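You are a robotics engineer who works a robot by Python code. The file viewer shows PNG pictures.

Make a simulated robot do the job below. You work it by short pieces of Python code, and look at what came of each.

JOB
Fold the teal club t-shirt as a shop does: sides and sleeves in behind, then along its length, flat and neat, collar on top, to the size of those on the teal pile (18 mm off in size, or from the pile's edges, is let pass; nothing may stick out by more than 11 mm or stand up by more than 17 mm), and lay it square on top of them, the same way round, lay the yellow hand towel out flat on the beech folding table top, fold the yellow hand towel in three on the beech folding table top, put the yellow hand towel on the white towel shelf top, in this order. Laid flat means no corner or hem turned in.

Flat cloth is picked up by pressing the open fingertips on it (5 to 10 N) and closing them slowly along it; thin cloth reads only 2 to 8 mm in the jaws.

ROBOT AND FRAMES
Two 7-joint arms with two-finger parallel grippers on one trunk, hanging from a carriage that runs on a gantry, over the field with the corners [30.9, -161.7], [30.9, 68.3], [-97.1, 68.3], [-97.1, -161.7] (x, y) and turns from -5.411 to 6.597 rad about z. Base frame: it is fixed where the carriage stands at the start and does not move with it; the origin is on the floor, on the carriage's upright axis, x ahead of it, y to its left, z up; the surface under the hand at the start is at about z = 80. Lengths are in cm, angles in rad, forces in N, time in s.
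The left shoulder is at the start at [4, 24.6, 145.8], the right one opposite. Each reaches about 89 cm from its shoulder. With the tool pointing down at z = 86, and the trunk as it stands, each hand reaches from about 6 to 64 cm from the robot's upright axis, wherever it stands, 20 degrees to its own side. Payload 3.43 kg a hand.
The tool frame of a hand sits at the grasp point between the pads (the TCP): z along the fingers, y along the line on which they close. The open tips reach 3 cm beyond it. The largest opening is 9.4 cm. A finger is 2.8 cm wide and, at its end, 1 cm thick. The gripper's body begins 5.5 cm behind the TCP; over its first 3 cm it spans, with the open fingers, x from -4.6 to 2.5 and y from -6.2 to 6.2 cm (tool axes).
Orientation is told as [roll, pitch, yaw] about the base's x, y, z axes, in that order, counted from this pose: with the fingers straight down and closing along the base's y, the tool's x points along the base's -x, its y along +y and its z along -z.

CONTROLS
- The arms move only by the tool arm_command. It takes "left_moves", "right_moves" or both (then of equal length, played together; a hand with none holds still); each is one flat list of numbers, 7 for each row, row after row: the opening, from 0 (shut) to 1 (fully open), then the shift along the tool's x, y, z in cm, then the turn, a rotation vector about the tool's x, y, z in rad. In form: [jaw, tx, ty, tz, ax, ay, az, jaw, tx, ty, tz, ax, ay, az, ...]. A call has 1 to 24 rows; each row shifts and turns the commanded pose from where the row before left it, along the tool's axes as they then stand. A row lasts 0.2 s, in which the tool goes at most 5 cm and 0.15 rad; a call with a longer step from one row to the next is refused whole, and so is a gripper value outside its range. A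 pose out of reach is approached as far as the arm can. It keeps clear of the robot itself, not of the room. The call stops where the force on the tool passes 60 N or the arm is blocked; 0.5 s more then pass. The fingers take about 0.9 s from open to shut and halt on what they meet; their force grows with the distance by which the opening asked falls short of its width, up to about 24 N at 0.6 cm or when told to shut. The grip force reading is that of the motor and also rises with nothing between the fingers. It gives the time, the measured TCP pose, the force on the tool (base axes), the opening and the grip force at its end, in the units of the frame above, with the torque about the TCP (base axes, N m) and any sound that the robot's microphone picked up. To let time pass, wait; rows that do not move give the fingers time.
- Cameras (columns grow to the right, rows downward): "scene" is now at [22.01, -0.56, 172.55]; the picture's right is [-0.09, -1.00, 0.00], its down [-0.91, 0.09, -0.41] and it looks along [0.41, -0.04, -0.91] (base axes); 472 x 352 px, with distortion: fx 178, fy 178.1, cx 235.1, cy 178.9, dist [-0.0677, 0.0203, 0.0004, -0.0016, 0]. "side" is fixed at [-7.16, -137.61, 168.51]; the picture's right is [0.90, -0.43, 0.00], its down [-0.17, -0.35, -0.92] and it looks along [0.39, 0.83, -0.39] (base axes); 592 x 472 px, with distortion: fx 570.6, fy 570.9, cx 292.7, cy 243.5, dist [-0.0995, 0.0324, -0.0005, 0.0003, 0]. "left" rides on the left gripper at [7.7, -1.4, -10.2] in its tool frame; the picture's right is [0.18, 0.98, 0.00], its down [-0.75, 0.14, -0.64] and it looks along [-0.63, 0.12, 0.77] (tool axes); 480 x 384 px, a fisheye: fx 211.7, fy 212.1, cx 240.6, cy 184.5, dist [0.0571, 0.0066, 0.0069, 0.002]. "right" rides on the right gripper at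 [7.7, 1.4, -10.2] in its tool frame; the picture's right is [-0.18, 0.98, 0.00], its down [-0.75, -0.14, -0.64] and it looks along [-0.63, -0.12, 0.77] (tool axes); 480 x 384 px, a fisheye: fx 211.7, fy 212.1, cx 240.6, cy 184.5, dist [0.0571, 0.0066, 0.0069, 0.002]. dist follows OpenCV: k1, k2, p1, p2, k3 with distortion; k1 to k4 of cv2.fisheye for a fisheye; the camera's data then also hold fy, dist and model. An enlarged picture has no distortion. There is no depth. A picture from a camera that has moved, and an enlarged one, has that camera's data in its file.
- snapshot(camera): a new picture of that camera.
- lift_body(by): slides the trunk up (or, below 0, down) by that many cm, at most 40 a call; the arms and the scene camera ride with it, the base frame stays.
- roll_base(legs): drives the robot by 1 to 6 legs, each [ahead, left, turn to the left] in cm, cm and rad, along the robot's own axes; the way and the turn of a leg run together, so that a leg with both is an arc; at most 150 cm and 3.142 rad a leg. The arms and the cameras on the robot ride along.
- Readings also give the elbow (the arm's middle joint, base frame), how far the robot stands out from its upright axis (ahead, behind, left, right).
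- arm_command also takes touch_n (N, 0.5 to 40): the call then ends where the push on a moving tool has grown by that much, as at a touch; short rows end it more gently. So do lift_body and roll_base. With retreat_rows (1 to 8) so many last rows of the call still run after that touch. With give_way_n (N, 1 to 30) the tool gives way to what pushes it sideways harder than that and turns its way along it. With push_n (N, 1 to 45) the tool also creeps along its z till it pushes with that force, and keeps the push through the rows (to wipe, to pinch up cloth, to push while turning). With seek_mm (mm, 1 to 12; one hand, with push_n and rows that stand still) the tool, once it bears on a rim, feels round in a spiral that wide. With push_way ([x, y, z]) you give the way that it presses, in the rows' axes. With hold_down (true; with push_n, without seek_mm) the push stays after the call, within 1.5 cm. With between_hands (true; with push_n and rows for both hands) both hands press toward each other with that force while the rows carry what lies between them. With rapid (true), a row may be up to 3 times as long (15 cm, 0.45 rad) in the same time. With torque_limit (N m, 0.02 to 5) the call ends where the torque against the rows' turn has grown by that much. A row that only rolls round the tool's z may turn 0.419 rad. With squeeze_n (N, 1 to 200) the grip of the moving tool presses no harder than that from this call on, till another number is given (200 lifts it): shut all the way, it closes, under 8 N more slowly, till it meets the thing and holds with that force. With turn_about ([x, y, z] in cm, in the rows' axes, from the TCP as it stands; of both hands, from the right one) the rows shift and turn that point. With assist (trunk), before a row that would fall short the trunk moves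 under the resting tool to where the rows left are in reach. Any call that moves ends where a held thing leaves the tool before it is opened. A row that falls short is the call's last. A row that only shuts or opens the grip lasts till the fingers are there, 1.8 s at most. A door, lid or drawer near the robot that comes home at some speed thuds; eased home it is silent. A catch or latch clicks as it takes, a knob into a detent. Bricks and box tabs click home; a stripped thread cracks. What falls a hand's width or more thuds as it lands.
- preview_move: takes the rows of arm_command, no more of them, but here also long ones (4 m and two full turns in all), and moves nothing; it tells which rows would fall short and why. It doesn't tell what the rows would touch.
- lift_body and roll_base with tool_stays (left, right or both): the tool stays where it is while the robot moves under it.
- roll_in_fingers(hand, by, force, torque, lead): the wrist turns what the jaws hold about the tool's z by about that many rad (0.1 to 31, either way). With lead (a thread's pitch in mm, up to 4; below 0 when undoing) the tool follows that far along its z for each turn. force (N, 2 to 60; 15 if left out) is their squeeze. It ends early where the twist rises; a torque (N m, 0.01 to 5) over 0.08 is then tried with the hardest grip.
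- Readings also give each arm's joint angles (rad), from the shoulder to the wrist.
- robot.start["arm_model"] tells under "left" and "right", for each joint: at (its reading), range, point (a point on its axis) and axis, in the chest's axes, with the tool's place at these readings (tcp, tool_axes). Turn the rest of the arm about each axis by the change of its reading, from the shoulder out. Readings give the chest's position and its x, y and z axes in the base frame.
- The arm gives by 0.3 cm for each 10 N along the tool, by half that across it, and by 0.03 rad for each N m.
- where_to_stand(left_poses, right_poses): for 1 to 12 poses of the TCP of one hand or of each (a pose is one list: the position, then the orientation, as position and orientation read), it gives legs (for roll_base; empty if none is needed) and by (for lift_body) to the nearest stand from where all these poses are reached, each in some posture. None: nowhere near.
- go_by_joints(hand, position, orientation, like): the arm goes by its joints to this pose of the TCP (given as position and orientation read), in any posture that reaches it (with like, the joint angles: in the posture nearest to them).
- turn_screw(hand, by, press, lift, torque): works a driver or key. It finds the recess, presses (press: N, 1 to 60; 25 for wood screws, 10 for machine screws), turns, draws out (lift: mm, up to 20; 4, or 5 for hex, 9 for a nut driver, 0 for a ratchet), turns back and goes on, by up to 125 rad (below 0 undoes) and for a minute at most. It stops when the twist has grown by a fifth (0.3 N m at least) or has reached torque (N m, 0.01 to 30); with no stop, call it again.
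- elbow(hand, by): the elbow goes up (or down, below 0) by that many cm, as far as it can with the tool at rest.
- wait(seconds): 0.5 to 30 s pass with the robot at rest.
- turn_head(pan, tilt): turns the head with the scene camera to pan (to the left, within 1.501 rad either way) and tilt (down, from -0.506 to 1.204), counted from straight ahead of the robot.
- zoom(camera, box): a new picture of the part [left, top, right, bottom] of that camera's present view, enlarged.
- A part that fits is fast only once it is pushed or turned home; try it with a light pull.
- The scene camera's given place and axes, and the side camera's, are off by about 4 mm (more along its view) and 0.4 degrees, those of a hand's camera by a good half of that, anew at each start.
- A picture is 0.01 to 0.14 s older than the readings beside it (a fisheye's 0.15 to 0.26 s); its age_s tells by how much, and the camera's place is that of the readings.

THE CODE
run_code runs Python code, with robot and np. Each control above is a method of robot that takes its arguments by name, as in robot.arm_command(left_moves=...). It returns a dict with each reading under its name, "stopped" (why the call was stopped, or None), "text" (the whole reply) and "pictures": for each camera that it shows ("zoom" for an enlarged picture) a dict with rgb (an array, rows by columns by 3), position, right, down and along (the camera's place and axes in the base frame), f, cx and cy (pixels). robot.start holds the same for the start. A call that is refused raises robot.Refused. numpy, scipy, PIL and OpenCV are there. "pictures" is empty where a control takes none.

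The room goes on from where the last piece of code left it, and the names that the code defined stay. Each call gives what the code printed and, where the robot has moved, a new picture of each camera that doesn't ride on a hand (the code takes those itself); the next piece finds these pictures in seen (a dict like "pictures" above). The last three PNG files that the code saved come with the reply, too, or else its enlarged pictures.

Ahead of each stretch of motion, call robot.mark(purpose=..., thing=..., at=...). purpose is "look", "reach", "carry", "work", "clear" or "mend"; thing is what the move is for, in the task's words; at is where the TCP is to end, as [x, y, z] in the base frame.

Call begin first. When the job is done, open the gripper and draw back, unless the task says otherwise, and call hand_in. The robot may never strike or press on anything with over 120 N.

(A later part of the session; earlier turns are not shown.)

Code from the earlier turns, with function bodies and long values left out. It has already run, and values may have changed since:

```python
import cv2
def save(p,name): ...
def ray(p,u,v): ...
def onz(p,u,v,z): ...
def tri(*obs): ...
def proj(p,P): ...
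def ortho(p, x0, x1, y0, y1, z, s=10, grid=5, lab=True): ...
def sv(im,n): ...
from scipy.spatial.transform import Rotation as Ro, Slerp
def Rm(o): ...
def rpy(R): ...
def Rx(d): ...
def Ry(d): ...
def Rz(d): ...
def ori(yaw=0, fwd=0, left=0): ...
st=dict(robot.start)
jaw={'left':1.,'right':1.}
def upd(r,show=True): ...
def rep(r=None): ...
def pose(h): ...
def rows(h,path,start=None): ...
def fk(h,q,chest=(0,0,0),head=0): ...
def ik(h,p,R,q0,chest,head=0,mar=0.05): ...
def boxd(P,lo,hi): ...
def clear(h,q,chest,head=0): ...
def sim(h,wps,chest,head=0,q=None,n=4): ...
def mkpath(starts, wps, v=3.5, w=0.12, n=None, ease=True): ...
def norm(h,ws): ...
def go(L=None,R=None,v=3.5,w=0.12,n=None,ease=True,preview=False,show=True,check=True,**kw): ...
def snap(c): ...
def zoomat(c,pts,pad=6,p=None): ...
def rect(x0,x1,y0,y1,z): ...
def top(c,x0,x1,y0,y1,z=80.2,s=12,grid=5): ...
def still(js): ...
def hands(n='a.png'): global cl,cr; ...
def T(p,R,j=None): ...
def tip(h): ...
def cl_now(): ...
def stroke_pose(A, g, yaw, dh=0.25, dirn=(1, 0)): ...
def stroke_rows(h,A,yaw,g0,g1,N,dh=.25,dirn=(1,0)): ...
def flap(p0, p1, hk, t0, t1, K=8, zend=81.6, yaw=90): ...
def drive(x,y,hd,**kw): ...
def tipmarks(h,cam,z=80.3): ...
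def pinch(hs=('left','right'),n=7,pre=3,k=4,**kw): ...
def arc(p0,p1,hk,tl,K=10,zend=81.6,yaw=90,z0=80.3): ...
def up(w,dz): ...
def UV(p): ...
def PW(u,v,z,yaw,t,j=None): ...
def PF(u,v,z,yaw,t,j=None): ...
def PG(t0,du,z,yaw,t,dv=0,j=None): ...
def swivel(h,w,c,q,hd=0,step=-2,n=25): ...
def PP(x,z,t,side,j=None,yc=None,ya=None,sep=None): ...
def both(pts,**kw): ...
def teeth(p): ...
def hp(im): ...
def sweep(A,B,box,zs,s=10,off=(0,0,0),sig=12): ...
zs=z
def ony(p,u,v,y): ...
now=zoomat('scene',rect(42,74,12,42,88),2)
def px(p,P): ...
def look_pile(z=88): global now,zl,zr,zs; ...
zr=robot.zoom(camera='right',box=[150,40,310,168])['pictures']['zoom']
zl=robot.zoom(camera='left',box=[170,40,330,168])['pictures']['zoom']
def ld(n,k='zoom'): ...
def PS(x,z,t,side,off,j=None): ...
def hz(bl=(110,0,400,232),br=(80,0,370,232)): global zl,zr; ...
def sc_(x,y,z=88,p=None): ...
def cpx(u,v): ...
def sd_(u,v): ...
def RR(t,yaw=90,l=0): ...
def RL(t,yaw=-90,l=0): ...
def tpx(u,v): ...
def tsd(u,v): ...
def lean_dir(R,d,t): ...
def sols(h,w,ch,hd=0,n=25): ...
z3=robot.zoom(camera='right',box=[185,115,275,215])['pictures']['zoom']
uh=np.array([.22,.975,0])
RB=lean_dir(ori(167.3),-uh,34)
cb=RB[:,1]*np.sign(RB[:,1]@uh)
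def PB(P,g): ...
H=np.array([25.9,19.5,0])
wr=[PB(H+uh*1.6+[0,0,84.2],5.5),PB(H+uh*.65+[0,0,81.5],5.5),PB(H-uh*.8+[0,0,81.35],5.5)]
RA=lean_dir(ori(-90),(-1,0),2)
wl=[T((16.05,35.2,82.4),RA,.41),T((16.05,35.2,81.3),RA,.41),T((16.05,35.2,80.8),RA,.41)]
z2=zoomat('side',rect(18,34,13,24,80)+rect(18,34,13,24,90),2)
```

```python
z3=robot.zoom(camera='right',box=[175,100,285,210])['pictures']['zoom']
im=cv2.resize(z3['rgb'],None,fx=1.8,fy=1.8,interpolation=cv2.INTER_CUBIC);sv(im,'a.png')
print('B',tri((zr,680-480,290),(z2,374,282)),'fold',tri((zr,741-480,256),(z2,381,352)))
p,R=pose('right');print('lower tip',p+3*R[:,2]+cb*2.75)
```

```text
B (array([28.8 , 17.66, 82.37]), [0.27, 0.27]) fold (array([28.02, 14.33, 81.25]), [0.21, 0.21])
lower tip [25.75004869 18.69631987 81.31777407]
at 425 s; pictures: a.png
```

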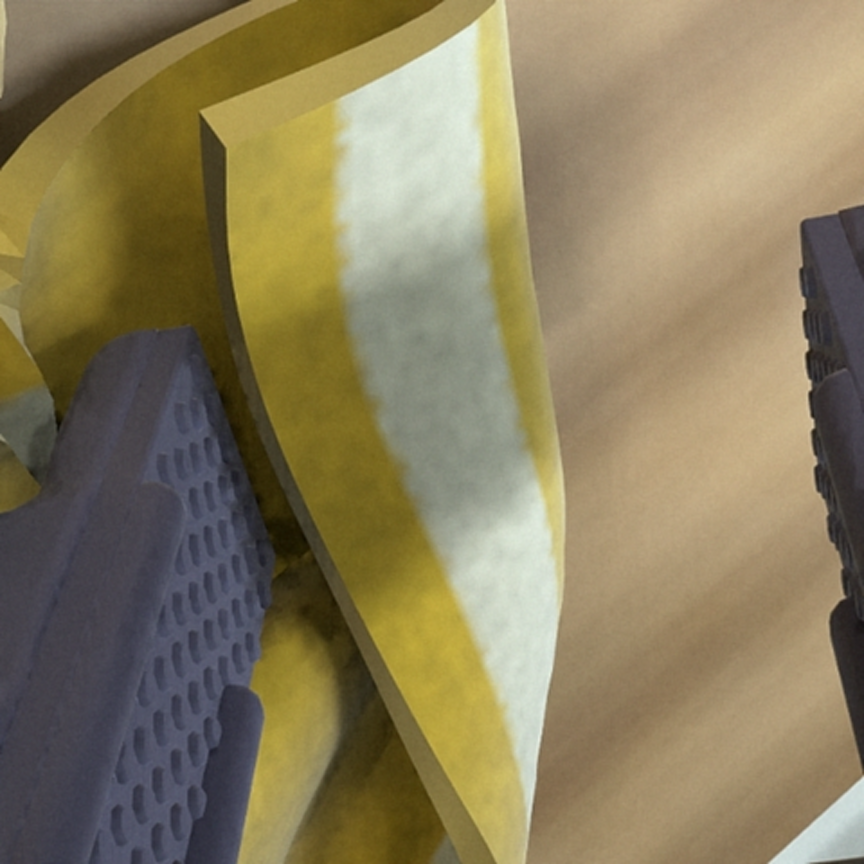

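```python
AP=np.array([26.3,19.25,81.2]);dn=-uh[:2]
w0=PB(np.array([25.9,18.9,81.5]),2.6)
w1=stroke_pose(AP,1.3,167.3,.3,dn)
robot.mark(purpose="work",thing="yellow hand towel",at=list(map(float,w1[0])))
go(R=[w0,w1],n=7,show=False,touch_n=10)
hz(bl=(120,20,380,228),br=(140,40,340,200))
z2=zoomat('side',rect(18,34,9,24,80)+rect(18,34,9,24,88),2);save(z2,'b.png');rep()
```

```text
l p [16.14, 35.14, 83.75] o [-0.03  0.   -1.57] F [-0.2, 1.2, 0.1] w 3.94 g 0.1 el [-12.9, 51.3, 114.2]
r p [26.09, 18.53, 84.36] o [0.13 0.   2.92] F [1.5, -1.3, 0.6] w 1.29 g 0.0 el [-2.5, 2.1, 114.0]
t 427.8 base [-10.67, 27.42, 0.004] chest [-11.1, 27.33, 147.74]
at 428 s; pictures: scene, side, a.png, b.png
```

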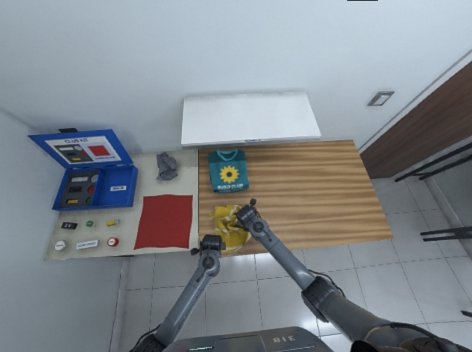

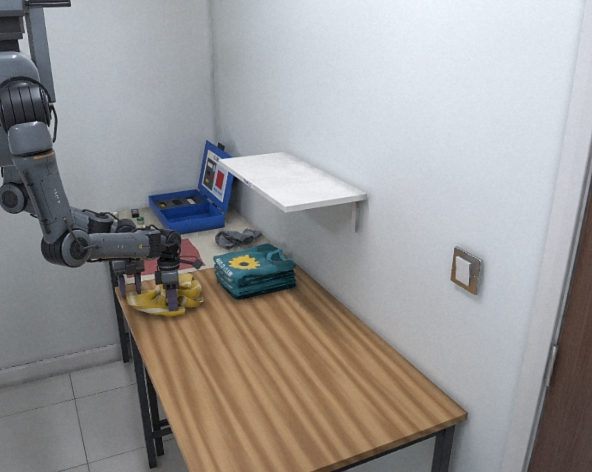

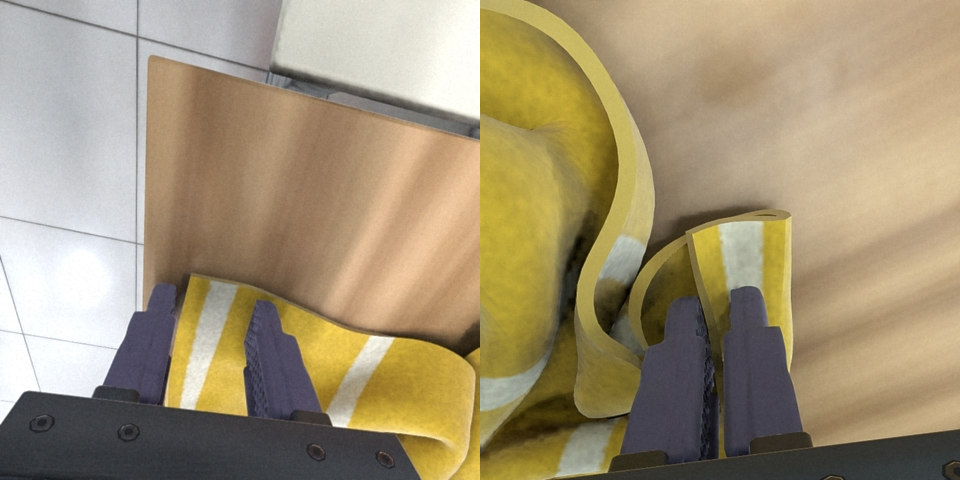

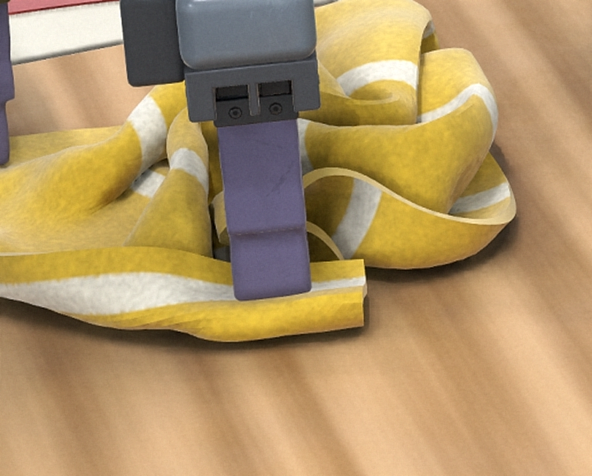

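```python
m=still([1.3/9.4]*3)+stroke_rows('right',AP,167.3,1.3,8.6,10,.25,dn)
upd(robot.arm_command(right_moves=m,push_n=6));jaw['right']=8.6/9.4
print(tip('right'))
hz(bl=(120,20,380,228),br=(100,20,380,244))
z2=zoomat('side',rect(16,34,8,24,80)+rect(16,34,8,24,88),2);save(z2,'b.png')
```

```text
l p [16.16, 35.16, 83.76] o [-0.03  0.   -1.57] F [-0.1, 1.4, 0.0] w 3.94 g 0.1 el [-12.9, 51.3, 114.2]
r p [25.34, 14.77, 83.59] o [ 0.04 -0.    2.93] F [0.3, 2.6, 4.3] w 8.64 g 0.6 el [-5.9, 1.3, 113.8]
t 431.3 base [-10.67, 27.42, 0.004] chest [-11.09, 27.34, 147.74]
[25.31072401 14.66278878 80.59205926]
at 432 s; pictures: scene, side, a.png, b.png
```

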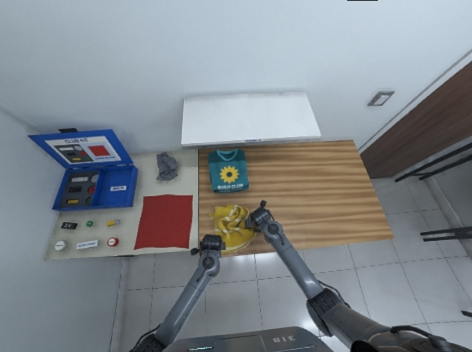

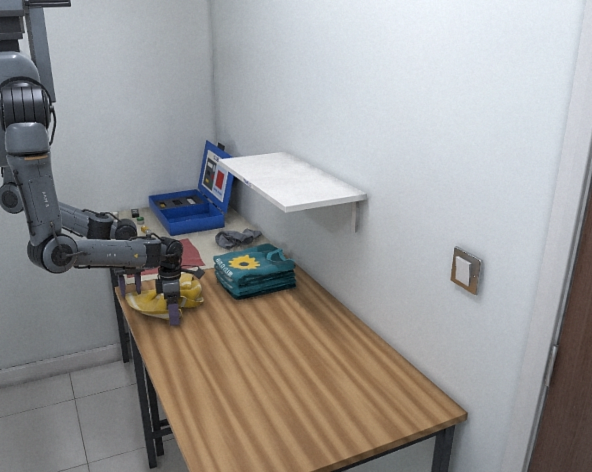

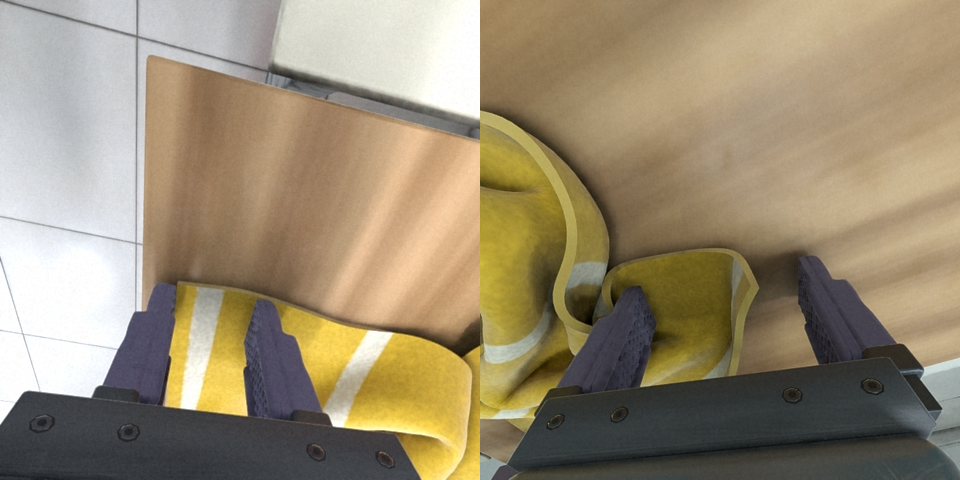

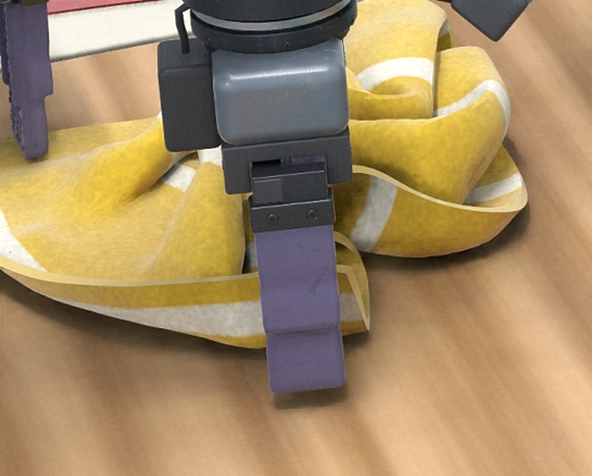

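```python
print('B top',tri((zr,755-480,288),(z2,353,274)),'base',tri((zr,728-480,250),(z2,369,330)))
for zz in(82.5,83,83.5): print(zz,[onz(zr,u-480,v,zz).round(2).tolist() for u,v in[(753,288),(740,315),(736,345),(735,375)]])
print([onz(zr,u-480,v,80.5).round(2).tolist() for u,v in[(728,252),(722,330),(712,372)]])
print(tipmarks('right',zr,80.4))
print('A',onz(zl,178,282,80.4).round(2),onz(zl,178,345,80.4).round(2),tipmarks('left',zl,80.4))
z3=robot.zoom(camera='left',box=[185,110,285,200])['pictures']['zoom'];z4=robot.zoom(camera='right',box=[170,110,300,214])['pictures']['zoom']
sv(np.hstack([z3['rgb'],z4['rgb']]),'a.png')
```

```text
B top (array([26.49, 12.64, 83.26]), [0.09, 0.09]) base (array([27.26, 13.46, 80.03]), [0.23, 0.23])
82.5 [[26.18, 12.72, 82.5], [24.95, 13.85, 82.5], [23.09, 14.79, 82.5], [20.74, 15.75, 82.5]]
83 [[26.47, 12.7, 83.0], [25.29, 13.78, 83.0], [23.51, 14.67, 83.0], [21.27, 15.59, 83.0]]
83.5 [[26.76, 12.67, 83.5], [25.64, 13.7, 83.5], [23.94, 14.55, 83.5], [21.8, 15.43, 83.5]]
[[27.56, 13.36, 80.5], [22.97, 15.63, 80.5], [19.66, 17.82, 80.5]]
[[27.58, 18.6], [25.58, 10.09]]
A [13.82 36.28 80.4 ] [14.21 32.3  80.4 ] [[14.06, 36.37], [18.09, 36.44]]
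at 432 s; pictures: a.png
```

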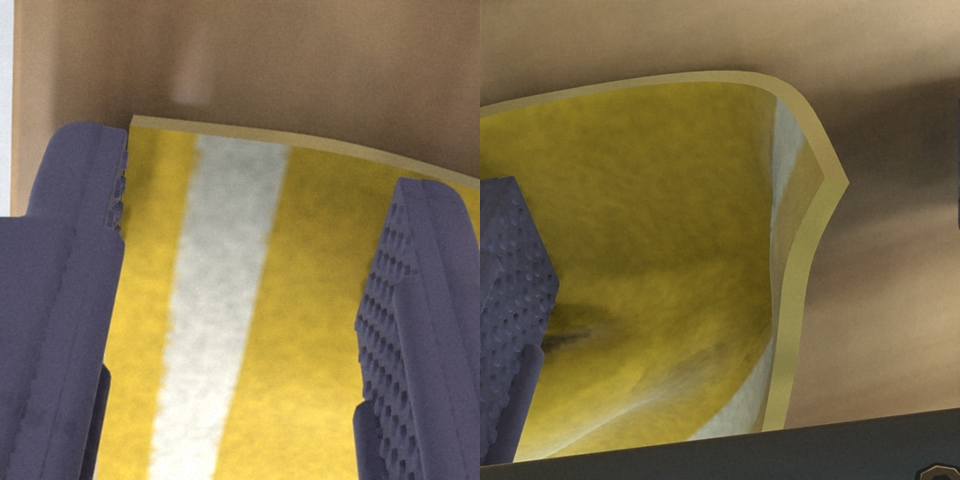

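```python
RB2=ori(155)
wr=[T((25.2,14.5,81.25),ori(162),.8),T((25.0,14.25,81.1),RB2,.4),T((25.0,14.25,81.05),RB2,.15)]
wl=[T((15.6,34.8,80.9),RA,.42),T((15.5,34.75,80.7),RA,.42),T((15.5,34.75,80.45),RA,.42)]
robot.mark(purpose="reach",thing="yellow hand towel",at=[25.0,14.25,84.05])
go(L=wl,R=wr,n=7,show=False)
upd(robot.arm_command(right_moves=still([0,0,0])),False);jaw['right']=0.
upd(robot.arm_command(left_moves=still([.42,.42,.42,.36,.3,.24,.18,.13,0,0,0]),push_n=7));jaw['left']=0.
print(tip('left'),tip('right'))
hz(bl=(140,60,340,220),br=(140,60,340,220))
z2=zoomat('side',rect(11,34,8,38,80)+rect(11,34,8,38,88),2);save(z2,'b.png')
```

```text
l p [15.79, 34.7, 83.34] o [-0.03 -0.   -1.57] F [1.9, 1.8, 7.4] w 0.48 g 24.0 el [-13.2, 51.0, 114.3]
r p [24.96, 14.11, 83.86] o [0.01 0.   2.7 ] F [0.6, -0.2, 0.3] w 0.75 g 8.4 el [-7.3, 1.9, 113.7]
t 443.3 base [-10.67, 27.42, 0.004] chest [-11.08, 27.34, 147.75]
[15.69396885 34.68531532 80.34157335] [24.95021441 14.07484072 80.860222  ]
at 443 s; pictures: scene, side, a.png, b.png
```

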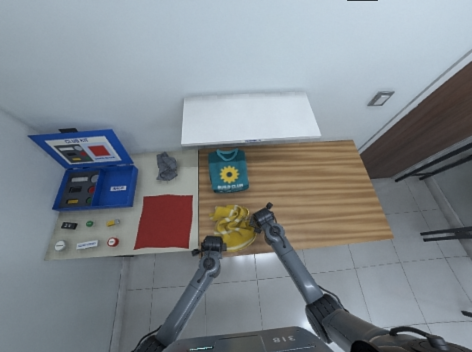

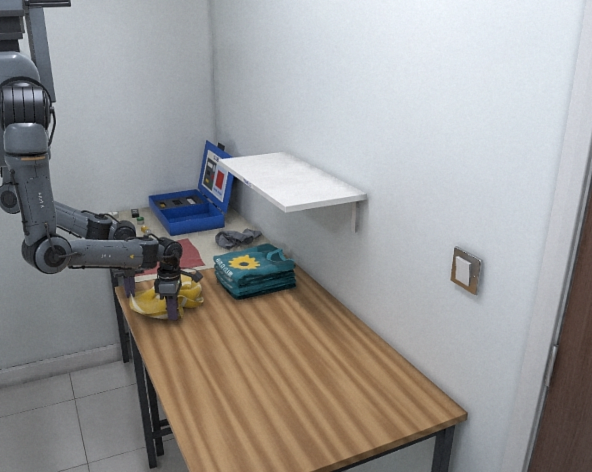

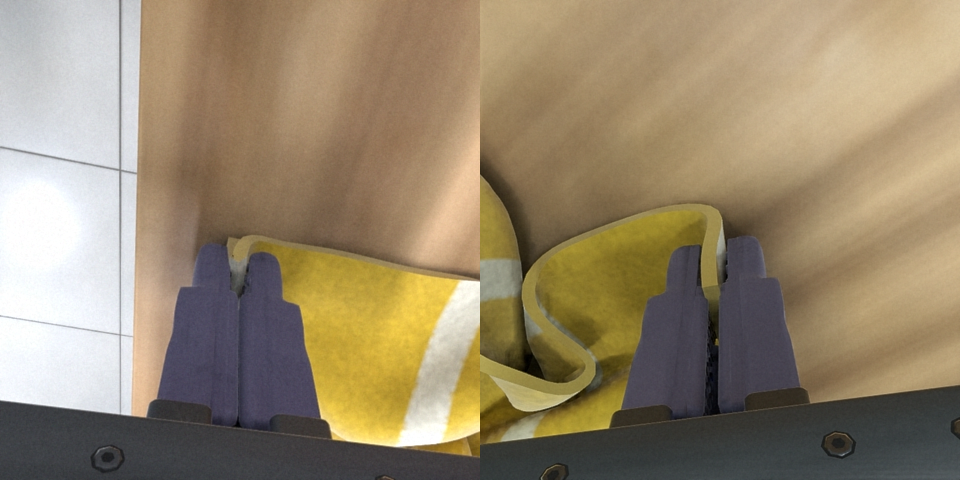

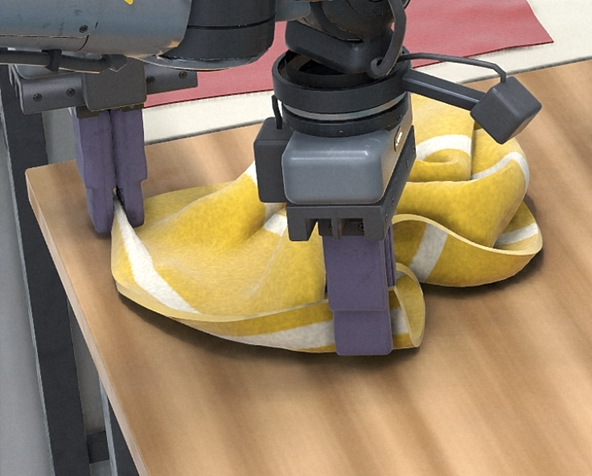

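```python
wl=[T((18.5,35.3,89),ori(-90,4),0),T((26,37,104),ori(-90,22),0),T((34,37,127),ori(-90,72),0)]
wr=[T((24,13.3,89),ori(122,4),0),T((26,13,104),ori(90,22),0),T((34,13,127),ori(90,72),0)]
go(L=wl,R=wr,preview=True)
robot.mark(purpose="carry",thing="yellow hand towel",at=[31,25,128])
go(L=wl[:2],R=wr[:2],v=2.6,w=.12)
hands('a.png')
z2=zoomat('side',rect(11,42,8,42,80)+rect(11,42,8,42,112),2);save(z2,'b.png')
```

```text
PREVIEW 20 right hand would fall short: row 18, 19 (row 18: joint 4, 5 at its end (1 is at the shoulder); short by 2.7 cm and 0.105 rad; the last pose is in reach with the trunk moved by 5.0 cm; with assist the robot looks for a place from which the rows are in reach)
l p [24.86, 36.93, 106.49] o [ 0.37  0.   -1.57] F [-1.1, 1.3, -1.3] w 0.48 g 24.2 el [-1.3, 65.5, 117.1]
r p [24.77, 13.01, 106.83] o [-0.38 -0.    1.57] F [0.4, 0.0, -1.8] w 0.71 g 7.4 el [-6.1, -11.9, 117.0]
t 446.6 base [-10.67, 27.42, 0.004] chest [-11.11, 27.33, 147.74]
at 448 s; pictures: scene, side, a.png, b.png
```

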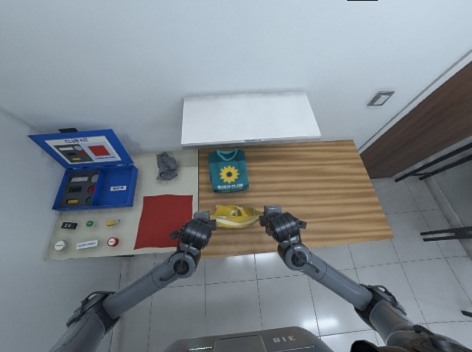

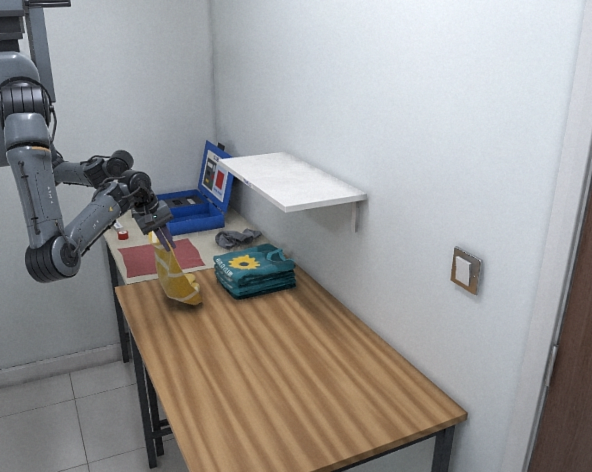

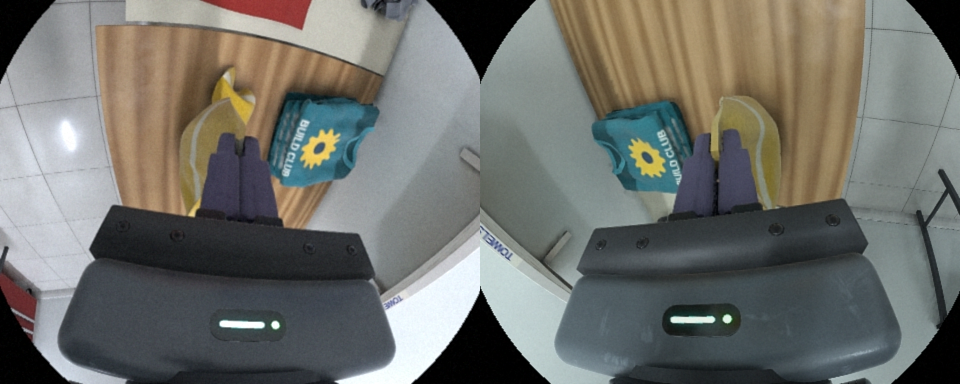

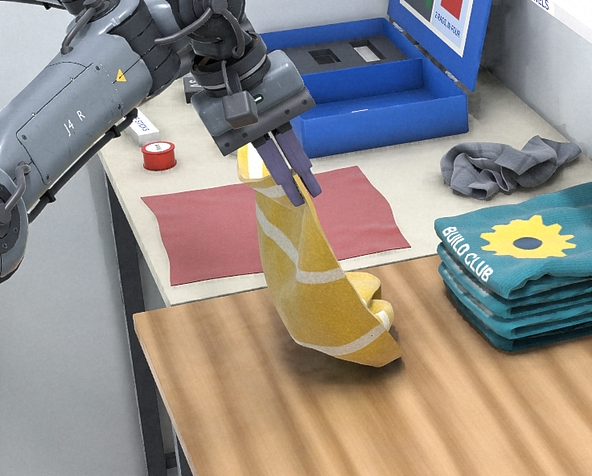

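```python
upd(robot.lift_body(by=min(6.8,st['trunk travel left (down, up)'][1]-.1)),False)
wl=[T((31,37.2,121),ori(-90,42),0),T((37,37.3,132),ori(-90,70),0)]
wr=[T((31,12.8,121),ori(90,42),0),T((37,12.7,132),ori(90,70),0)]
go(L=wl,R=wr,v=2.8,w=.12)
hands('a.png')
z2=zoomat('side',rect(25,45,8,42,80)+rect(25,45,8,42,136),2);save(z2,'b.png')
z3=zoomat('scene',rect(30,42,8,42,80)+rect(30,42,8,42,134),2);save(z3,'c.png')
```

```text
l p [34.29, 37.31, 133.02] o [ 1.22  0.   -1.57] F [-0.6, 1.6, -0.4] w 0.44 g 23.8 el [20.0, 71.9, 149.6]
r p [34.09, 12.76, 133.14] o [-1.23  0.    1.57] F [0.1, -1.8, -1.1] w 0.71 g 7.2 el [16.7, -21.0, 148.9]
t 452.0 base [-10.67, 27.42, 0.004] chest [-11.11, 27.33, 154.47]
at 454 s; pictures: scene, side, a.png, b.png, c.png
```

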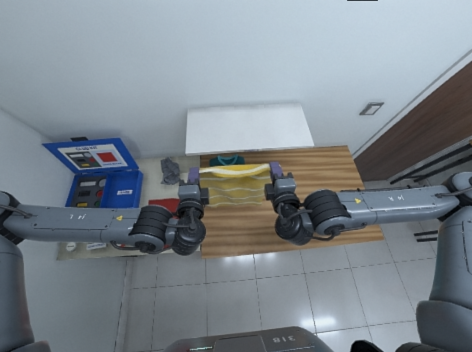

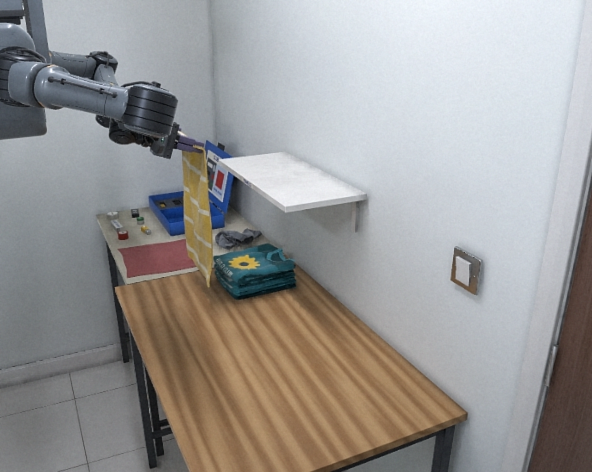

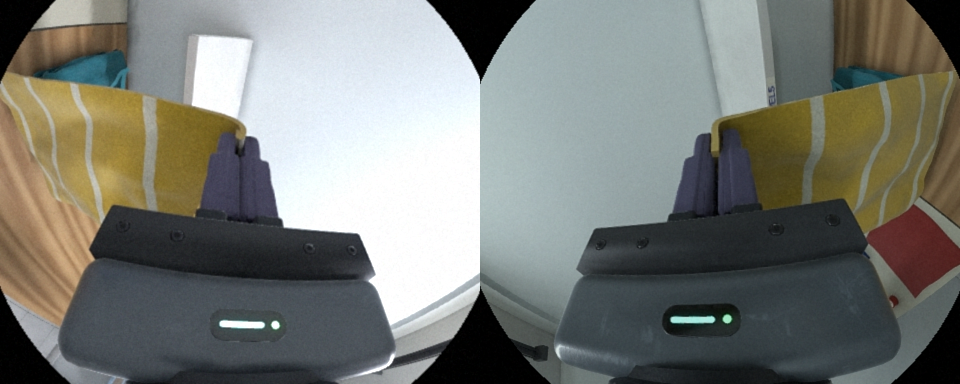

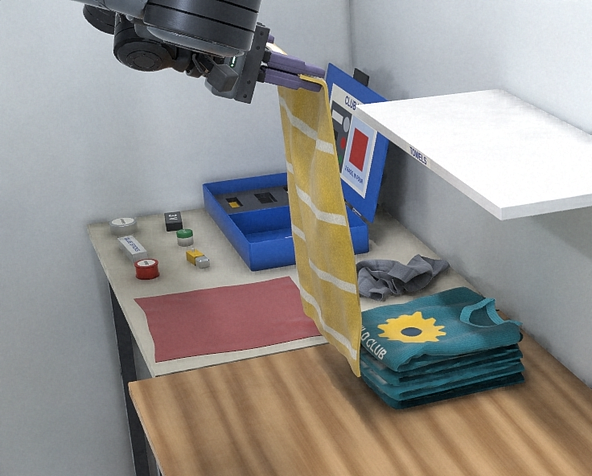

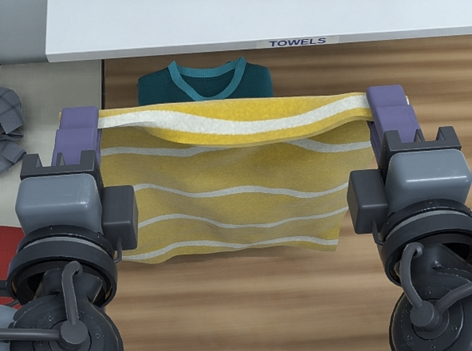

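```python
z2=zoomat('side',rect(32,44,8,42,82)+rect(32,44,8,42,100),2)
z3=zoomat('scene',rect(33,43,8,42,84)+rect(33,43,8,42,95),2)
sv(np.hstack([z2['rgb'],np.pad(z3['rgb'],((0,125),(0,0),(0,0)))]),'b.png')
z4=zoomat('scene',rect(33,40,9,41,132),2);save(z4,'c.png')
print(tip('left'),tip('right'))
```

```text
[ 37.10935198  37.30583766 131.99470147] [ 36.91241849  12.75549068 132.12317479]
at 455 s; pictures: b.png, c.png
```

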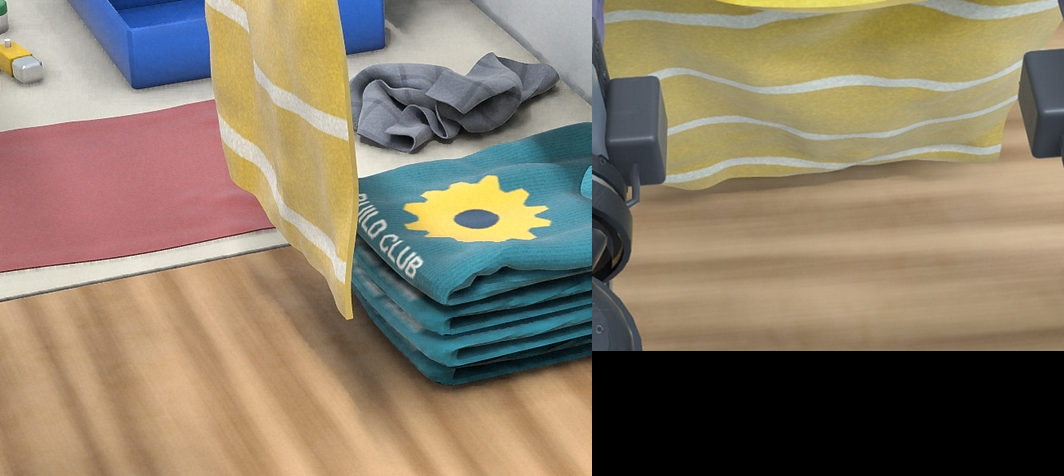

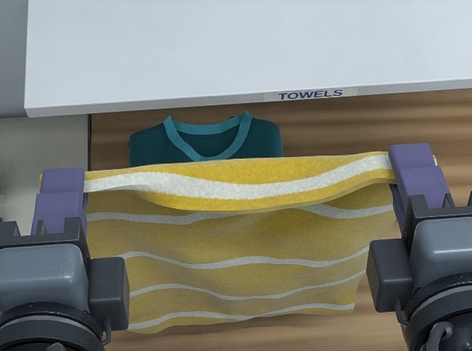

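```python
print('corner',tri((z2,349,319),(z3,998-592,161)),'stripe5',tri((z2,345,272),(z3,999-592,151)),'stripe4',tri((z2,349,128),(z3,1006-592,104)))
YT=-30
def TW(x,z,t,side,sep=25.2,j=0,yc=None): return T((x,(YT if yc is None else yc)+side*sep/2,z),ori(-90*side,t),j)
pts=[(52,127,75),(62,123.5,75),(56,116,68),(42,102,50),(28,89,25),(21,81.2,5)]
for bx in(-11,):
  for h,s in(('left',1),('right',-1)):
    sim(h,[TW(*p,s) for p in pts],[bx,YT,154.5],0)
```

```text
corner (array([37.7 , 10.67, 90.12]), [0.14, 0.14]) stripe5 (array([37.64, 11.03, 93.33]), [0.06, 0.06]) stripe4 (array([ 38.43,  11.68, 102.91]), [0.16, 0.16])
l [ 49.1 -17.4 127.8] err 0.0/0.0 q [ 1.78  0.43 -2.44  1.92 -0.03 -1.29  0.79] el [ 24.   7. 159.] clr shelf,wall,table [10.5 29.5 42.2]
l [ 59.1 -17.4 124.3] err 0.0/0.0 q [ 1.6   0.38 -2.33  1.51  0.08 -1.04  0.63] el [ 25.   5. 153.] clr shelf,wall,table [ 4.1 19.5 38.7]
l [ 53.2 -17.4 117.1] err 0.0/0.0 q [ 1.43  0.45 -2.26  1.58  0.18 -1.07  0.46] el [ 24.   7. 148.] clr shelf,wall,table [ 3.1 20.8 32.6]
l [ 39.7 -17.4 103.9] err 0.0/0.0 q [ 1.12  0.53 -2.15  1.68  0.14 -1.09  0.37] el [ 20.  10. 140.] clr shelf,wall,table [ 6.3 27.4 22.2]
l [ 26.7 -17.4  91.7] err 0.0/0.0 q [ 0.72  0.56 -1.79  1.58 -0.28 -0.95  0.41] el [ 12.  10. 131.] clr shelf,wall,table [16.9 38.1 13.5]
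l [ 20.7 -17.4  84.2] err 0.0/0.0 q [ 0.52  0.44 -1.52  1.28 -0.64 -0.75  0.42] el [  9.   6. 127.] clr shelf,wall,table [25.8 45.6  8. ]
r [ 49.1 -42.6 127.8] err 0.0/0.0 q [ 1.84  0.34 -2.47  1.92 -0.33 -1.28  1.16] el [ 25. -64. 161.] clr shelf,wall,table [29.3 29.5 42.2]
r [ 59.1 -42.6 124.3] err 0.0/0.0 q [ 1.7   0.27 -2.48  1.51 -0.07 -1.04  0.93] el [ 26. -62. 156.] clr shelf,wall,table [27.1 19.5 38.7]
r [ 53.2 -42.6 117.1] err 0.0/0.0 q [ 1.54  0.37 -2.4   1.59  0.03 -1.09  0.73] el [ 25. -65. 151.] clr shelf,wall,table [27.1 20.8 32.6]
r [ 39.7 -42.6 103.9] err 0.0/0.0 q [ 1.23  0.47 -2.27  1.68  0.02 -1.1   0.6 ] el [ 22. -68. 142.] clr shelf,wall,table [27.7 27.4 22.2]
r [ 26.7 -42.6  91.7] err 0.0/0.0 q [ 0.83  0.53 -1.93  1.57 -0.32 -0.93  0.58] el [ 15. -69. 133.] clr shelf,wall,table [32.5 38.1 13.5]
r [ 20.7 -42.6  84.2] err 0.0/0.0 q [ 0.61  0.43 -1.67  1.28 -0.64 -0.69  0.54] el [ 11. -66. 128.] clr shelf,wall,table [40.2 45.6  8. ]
at 455 s; pictures: none, as the robot has not moved
```

```python
YT=-37
seq=[(55,126,72),(67,122,75),(56,112,65),(42,100,45),(28,88,22),(19.5,80.5,0),(19.5,80.5,15),(19.5,80.5,0),(33,93,-22),(46.5,81.5,-45),(54,86,-20),(60.5,80.4,0),(46,93,25),(33,82,46),(33.5,81,0)]
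def chain(h,s,ch,seq):
    q=np.array(st[h+'_joint angles']);out=[]
    p,R,_,_=fk(h,q,ch,0)
    for x in seq:
        P,Q,_=TW(*x,s);sl=Slerp([0,1],Ro.from_matrix([R,Q]));em=0
        for u in(.33,.67,1):
            q,e=ik(h,p+(P-p)*u,sl(u).as_matrix(),q,ch,0);em=max(em,e)
        out.append(round(em,1));p,R=P,Q
    return out
for bx in(0,6,12):
    for cz in(140,147,154.4):
        print(bx,cz,[float(e) for e in chain('left',1,[bx,YT,cz],seq)])
```

```text
0 140 [0.0, 0.0, 0.0, 0.0, 0.0, 0.0, 0.0, 0.0, 6.9, 6.3, 0.8, 0.0, 0.0, 0.0, 0.0]
0 147 [0.0, 0.0, 0.0, 0.0, 0.0, 0.0, 0.0, 0.0, 0.0, 9.9, 7.7, 3.8, 0.0, 0.0, 0.0]
0 154.4 [0.0, 0.0, 0.0, 0.0, 0.0, 0.0, 0.0, 0.0, 0.0, 13.2, 11.0, 7.7, 0.2, 0.0, 0.0]
6 140 [0.5, 0.0, 0.0, 0.0, 0.0, 0.0, 0.0, 0.0, 0.0, 3.6, 1.4, 0.0, 0.0, 0.0, 0.0]
6 147 [0.0, 0.0, 0.0, 0.0, 0.0, 0.0, 0.0, 0.0, 0.0, 6.4, 4.1, 0.0, 0.0, 0.0, 0.0]
6 154.4 [0.0, 0.5, 0.1, 0.0, 0.0, 0.0, 0.0, 0.0, 0.0, 9.9, 7.5, 4.0, 0.0, 0.0, 0.0]
12 140 [5.2, 1.8, 0.0, 0.0, 0.0, 0.0, 0.0, 0.0, 0.0, 0.0, 0.0, 0.0, 0.0, 0.0, 0.0]
12 147 [2.3, 0.0, 0.0, 0.0, 0.0, 0.0, 0.0, 0.0, 0.0, 3.0, 0.6, 0.0, 0.0, 0.3, 0.0]
12 154.4 [0.0, 0.0, 0.0, 0.0, 0.2, 0.0, 0.0, 0.0, 0.0, 6.7, 4.3, 0.4, 0.0, 0.0, 0.0]
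at 455 s; pictures: none, as the robot has not moved
```

```python
robot.mark(purpose="carry",thing="yellow hand towel",at=[51.3,-39.3,133])
upd(robot.roll_base(legs=[[3,-53,0],[14.1,-11.3,-0.004]]))
print(tip('left'),tip('right'))
hands('a.png')
```

```text
l p [52.32, -26.34, 133.05] o [ 1.22  0.   -1.57] F [0.5, 0.3, 0.5] w 0.44 g 23.7 el [38.0, 8.2, 149.6]
r p [52.16, -50.85, 133.11] o [-1.23  0.    1.57] F [0.2, 0.2, -2.1] w 0.71 g 7.2 el [34.8, -84.6, 148.9]
t 459.8 base [7.0, -36.14, 0.007] chest [6.96, -36.3, 154.47]
[ 55.13935198 -26.34416234 132.02470147] [ 54.98240383 -50.86015414 132.09317479]
at 460 s; pictures: scene, side, a.png
```

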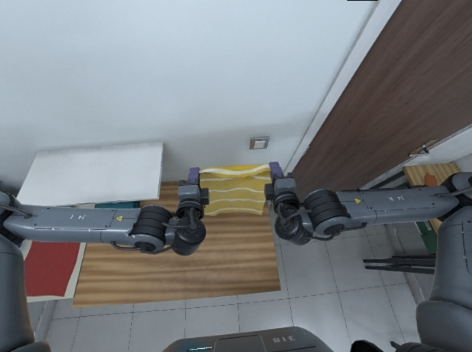

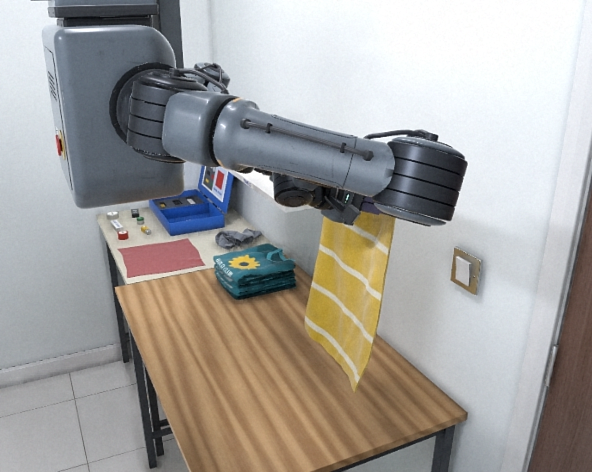

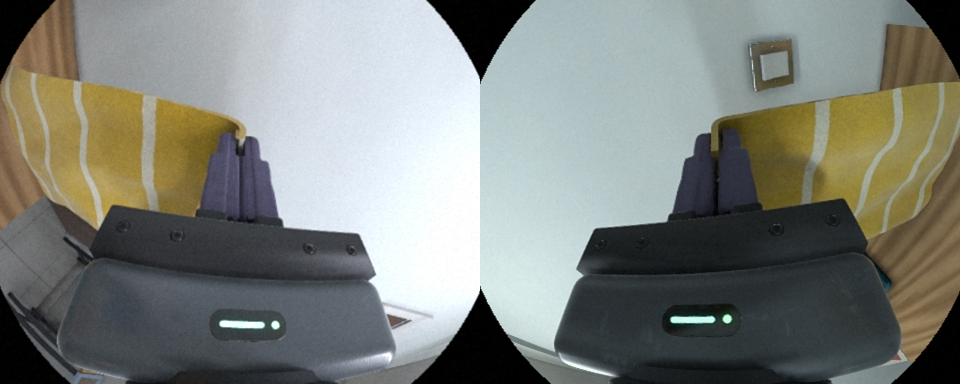

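```python
YT=-36.4;SW=24.8
def tw2(pts,sep=None,**kw):
    sep=sep or SW
    return go(L=[TW(*p[:3],1,sep,*p[3:]) for p in pts],R=[TW(*p[:3],-1,sep,*p[3:]) for p in pts],**kw)
pts=[(62,127.5,73),(67,123.6,75),(65.6,120.8,73),(55,110.6,62),(42,98.8,45),(29,87.6,27),(23,82.8,18),(20.3,81.6,14)]
tw2(pts,preview=True)
for h,s in(('left',1),): sim(h,[TW(*p,s,SW) for p in pts],st['chest position'],st['robot x, y, heading'][2])
```

```text
PREVIEW 24 every row is in reach
l [ 59.1 -24.  128.4] err 0.0/0.0 q [ 1.75  0.51 -2.33  2.16 -0.3  -1.47  0.94] el [ 41.   3. 158.] clr shelf,wall,table [ 9.7 19.2 43.1]
l [ 64.1 -24.  124.4] err 0.0/0.0 q [ 1.78  0.29 -2.52  1.93 -0.27 -1.38  1.16] el [ 44.  -3. 159.] clr shelf,wall,table [ 6.  14.5 38.8]
l [ 62.7 -24.  121.7] err 0.0/0.0 q [ 1.74  0.23 -2.52  1.91 -0.51 -1.38  1.42] el [ 44.  -6. 158.] clr shelf,wall,table [ 4.3 14.8 36.4]
l [ 52.4 -24.  112. ] err 0.0/0.0 q [ 1.5   0.27 -2.51  1.98 -0.42 -1.47  1.31] el [ 44.  -4. 150.] clr shelf,wall,table [ 3.3 17.9 28.4]
l [ 39.9 -24.  100.9] err 0.0/0.0 q [ 1.22  0.23 -2.52  1.92 -0.54 -1.41  1.44] el [ 41.  -6. 141.] clr shelf,wall,table [ 9.4 25.  20. ]
l [ 27.6 -24.   90.3] err 0.0/0.4 q [ 0.85  0.37 -2.47  1.76  0.1  -1.23  0.71] el [ 33.  -1. 131.] clr shelf,wall,table [12.8 27.7 11.8]
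l [ 22.1 -24.   85.7] err 0.0/0.0 q [ 0.64  0.43 -2.3   1.63  0.07 -1.1   0.59] el [ 28.   1. 128.] clr shelf,wall,table [14.  36.1  8.2]
l [ 19.6 -24.   84.5] err 0.0/0.0 q [ 0.51  0.48 -2.17  1.61  0.07 -1.06  0.46] el [ 25.   2. 126.] clr shelf,wall,table [17.5 41.1  7.5]
at 464 s; pictures: scene, side
```

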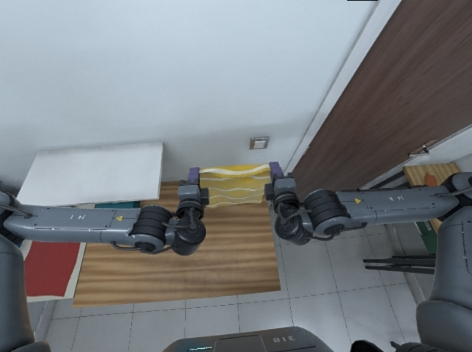

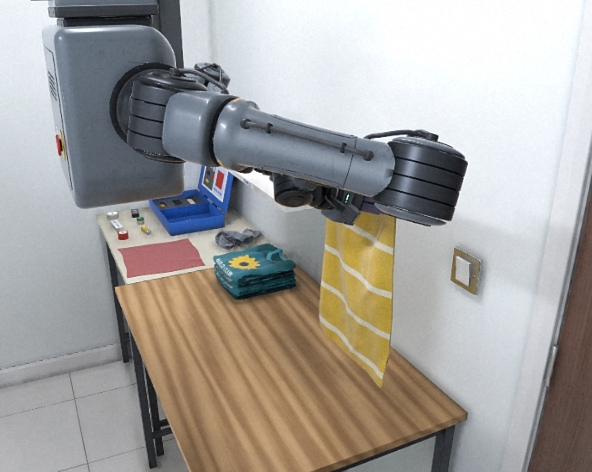

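```python
robot.mark(purpose="carry",thing="yellow hand towel",at=[19.6,-36.4,84.5])
tw2(pts,v=2.7,w=.1)
hands('a.png')
def look_tw(x0=12,x1=70,y0=-56,y1=-16,z=80.5,s=15):
    global zs,now
    now=zoomat('scene',rect(x0,x1,y0,y1,z),2);sv(ortho(now,x0,x1,y0,y1,z,s,2 if s>18 else 5),'c.png')
    zs=zoomat('side',rect(x0,x1,y0,y1,80)+rect(x0,x1,y0,y1,84),2);sv(cv2.resize(zs['rgb'],None,fx=1.8,fy=1.8,interpolation=cv2.INTER_CUBIC),'b.png')
look_tw()
```

```text
l p [19.44, -24.05, 84.49] o [ 0.24 -0.   -1.57] F [0.3, 1.8, 1.5] w 0.44 g 24.4 el [29.6, -2.2, 127.8]
r p [19.59, -48.8, 84.56] o [-0.24 -0.    1.57] F [-0.4, 0.0, 0.6] w 0.71 g 6.4 el [29.8, -70.7, 127.8]
t 471.5 base [7.03, -36.17, 0.007] chest [7.0, -36.33, 154.49]
at 472 s; pictures: scene, side, a.png, c.png, b.png
```

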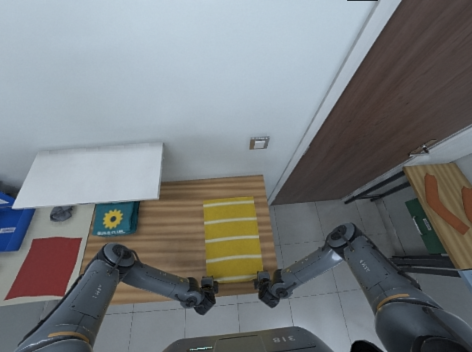

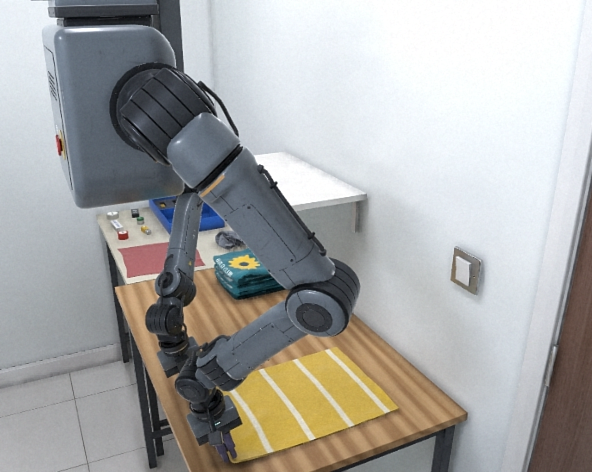

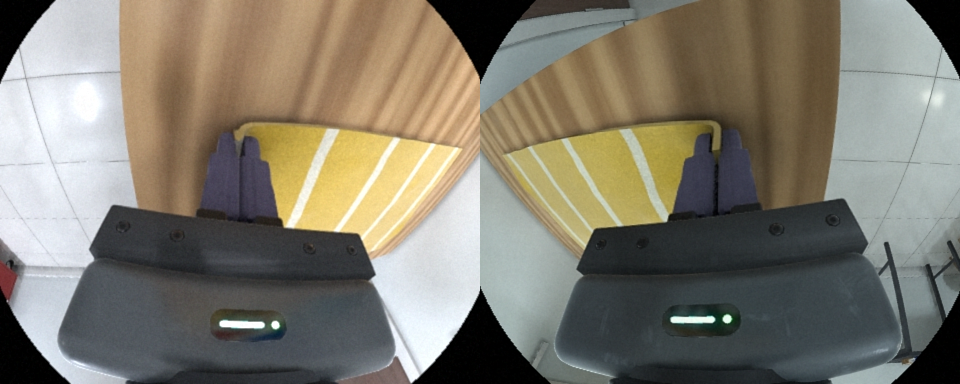

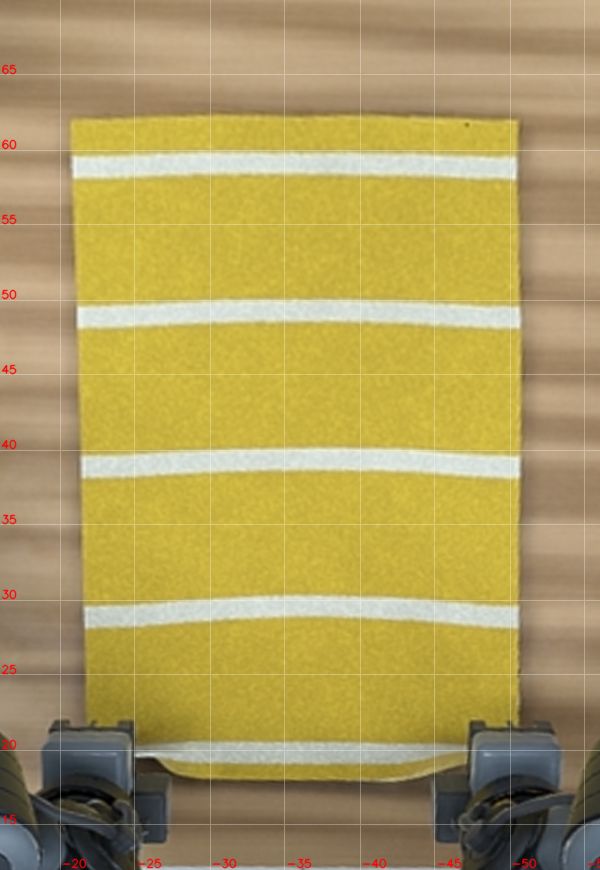

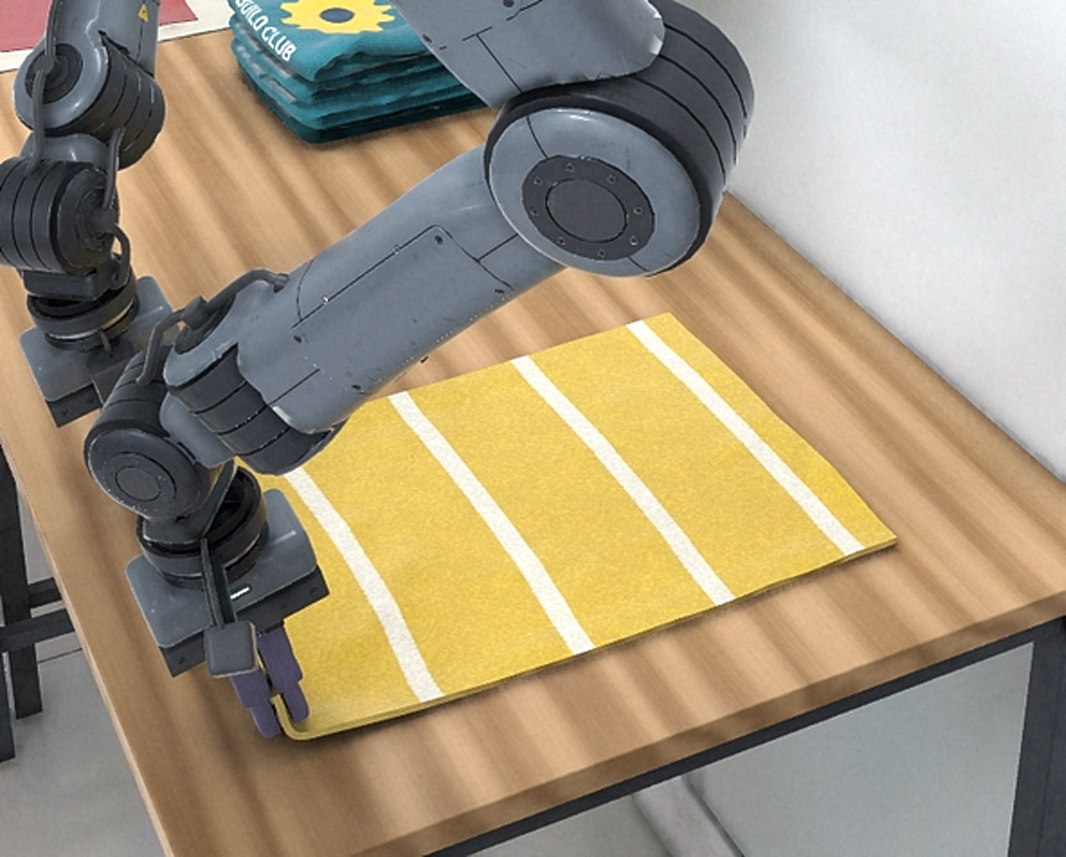

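```python
robot.mark(purpose="clear",thing="yellow hand towel",at=[18.2,-36.4,87.5])
AL=np.array([20.8,-24.0,80.75]);AR=np.array([21.0,-48.8,80.85])
def SP(A,g,yaw,dh=0.,d=(-1,0),j=None):
    w=stroke_pose(A,g,yaw,dh,d);return w if j is None else (w[0],w[1],j)
go(L=[SP(AL,.44,-90,0,j=0)],R=[SP(AR,.7,90,0,j=0)],n=4,show=False,touch_n=8)
ml=stroke_rows('left',AL,-90,.44,4.6,6,0,(-1,0))+still([4.6/9.4]);mr=stroke_rows('right',AR,90,.7,4.6,6,0,(-1,0))+still([4.6/9.4])
upd(robot.arm_command(left_moves=ml,right_moves=mr),False);jaw.update(left=4.6/9.4,right=4.6/9.4)
hz(bl=(140,60,340,220),br=(140,60,340,220))
rep()
```

```text
l p [17.93, -23.99, 83.78] o [-0.    0.   -1.57] F [0.5, 1.6, 0.3] w 4.62 g 0.1 el [27.0, 0.4, 127.1]
r p [18.2, -48.83, 83.86] o [0.   0.   1.57] F [1.8, -1.0, -0.3] w 4.62 g 0.1 el [27.2, -73.2, 127.1]
t 475.5 base [7.03, -36.17, 0.007] chest [6.99, -36.33, 154.5]
at 475 s; pictures: scene, side, a.png
```

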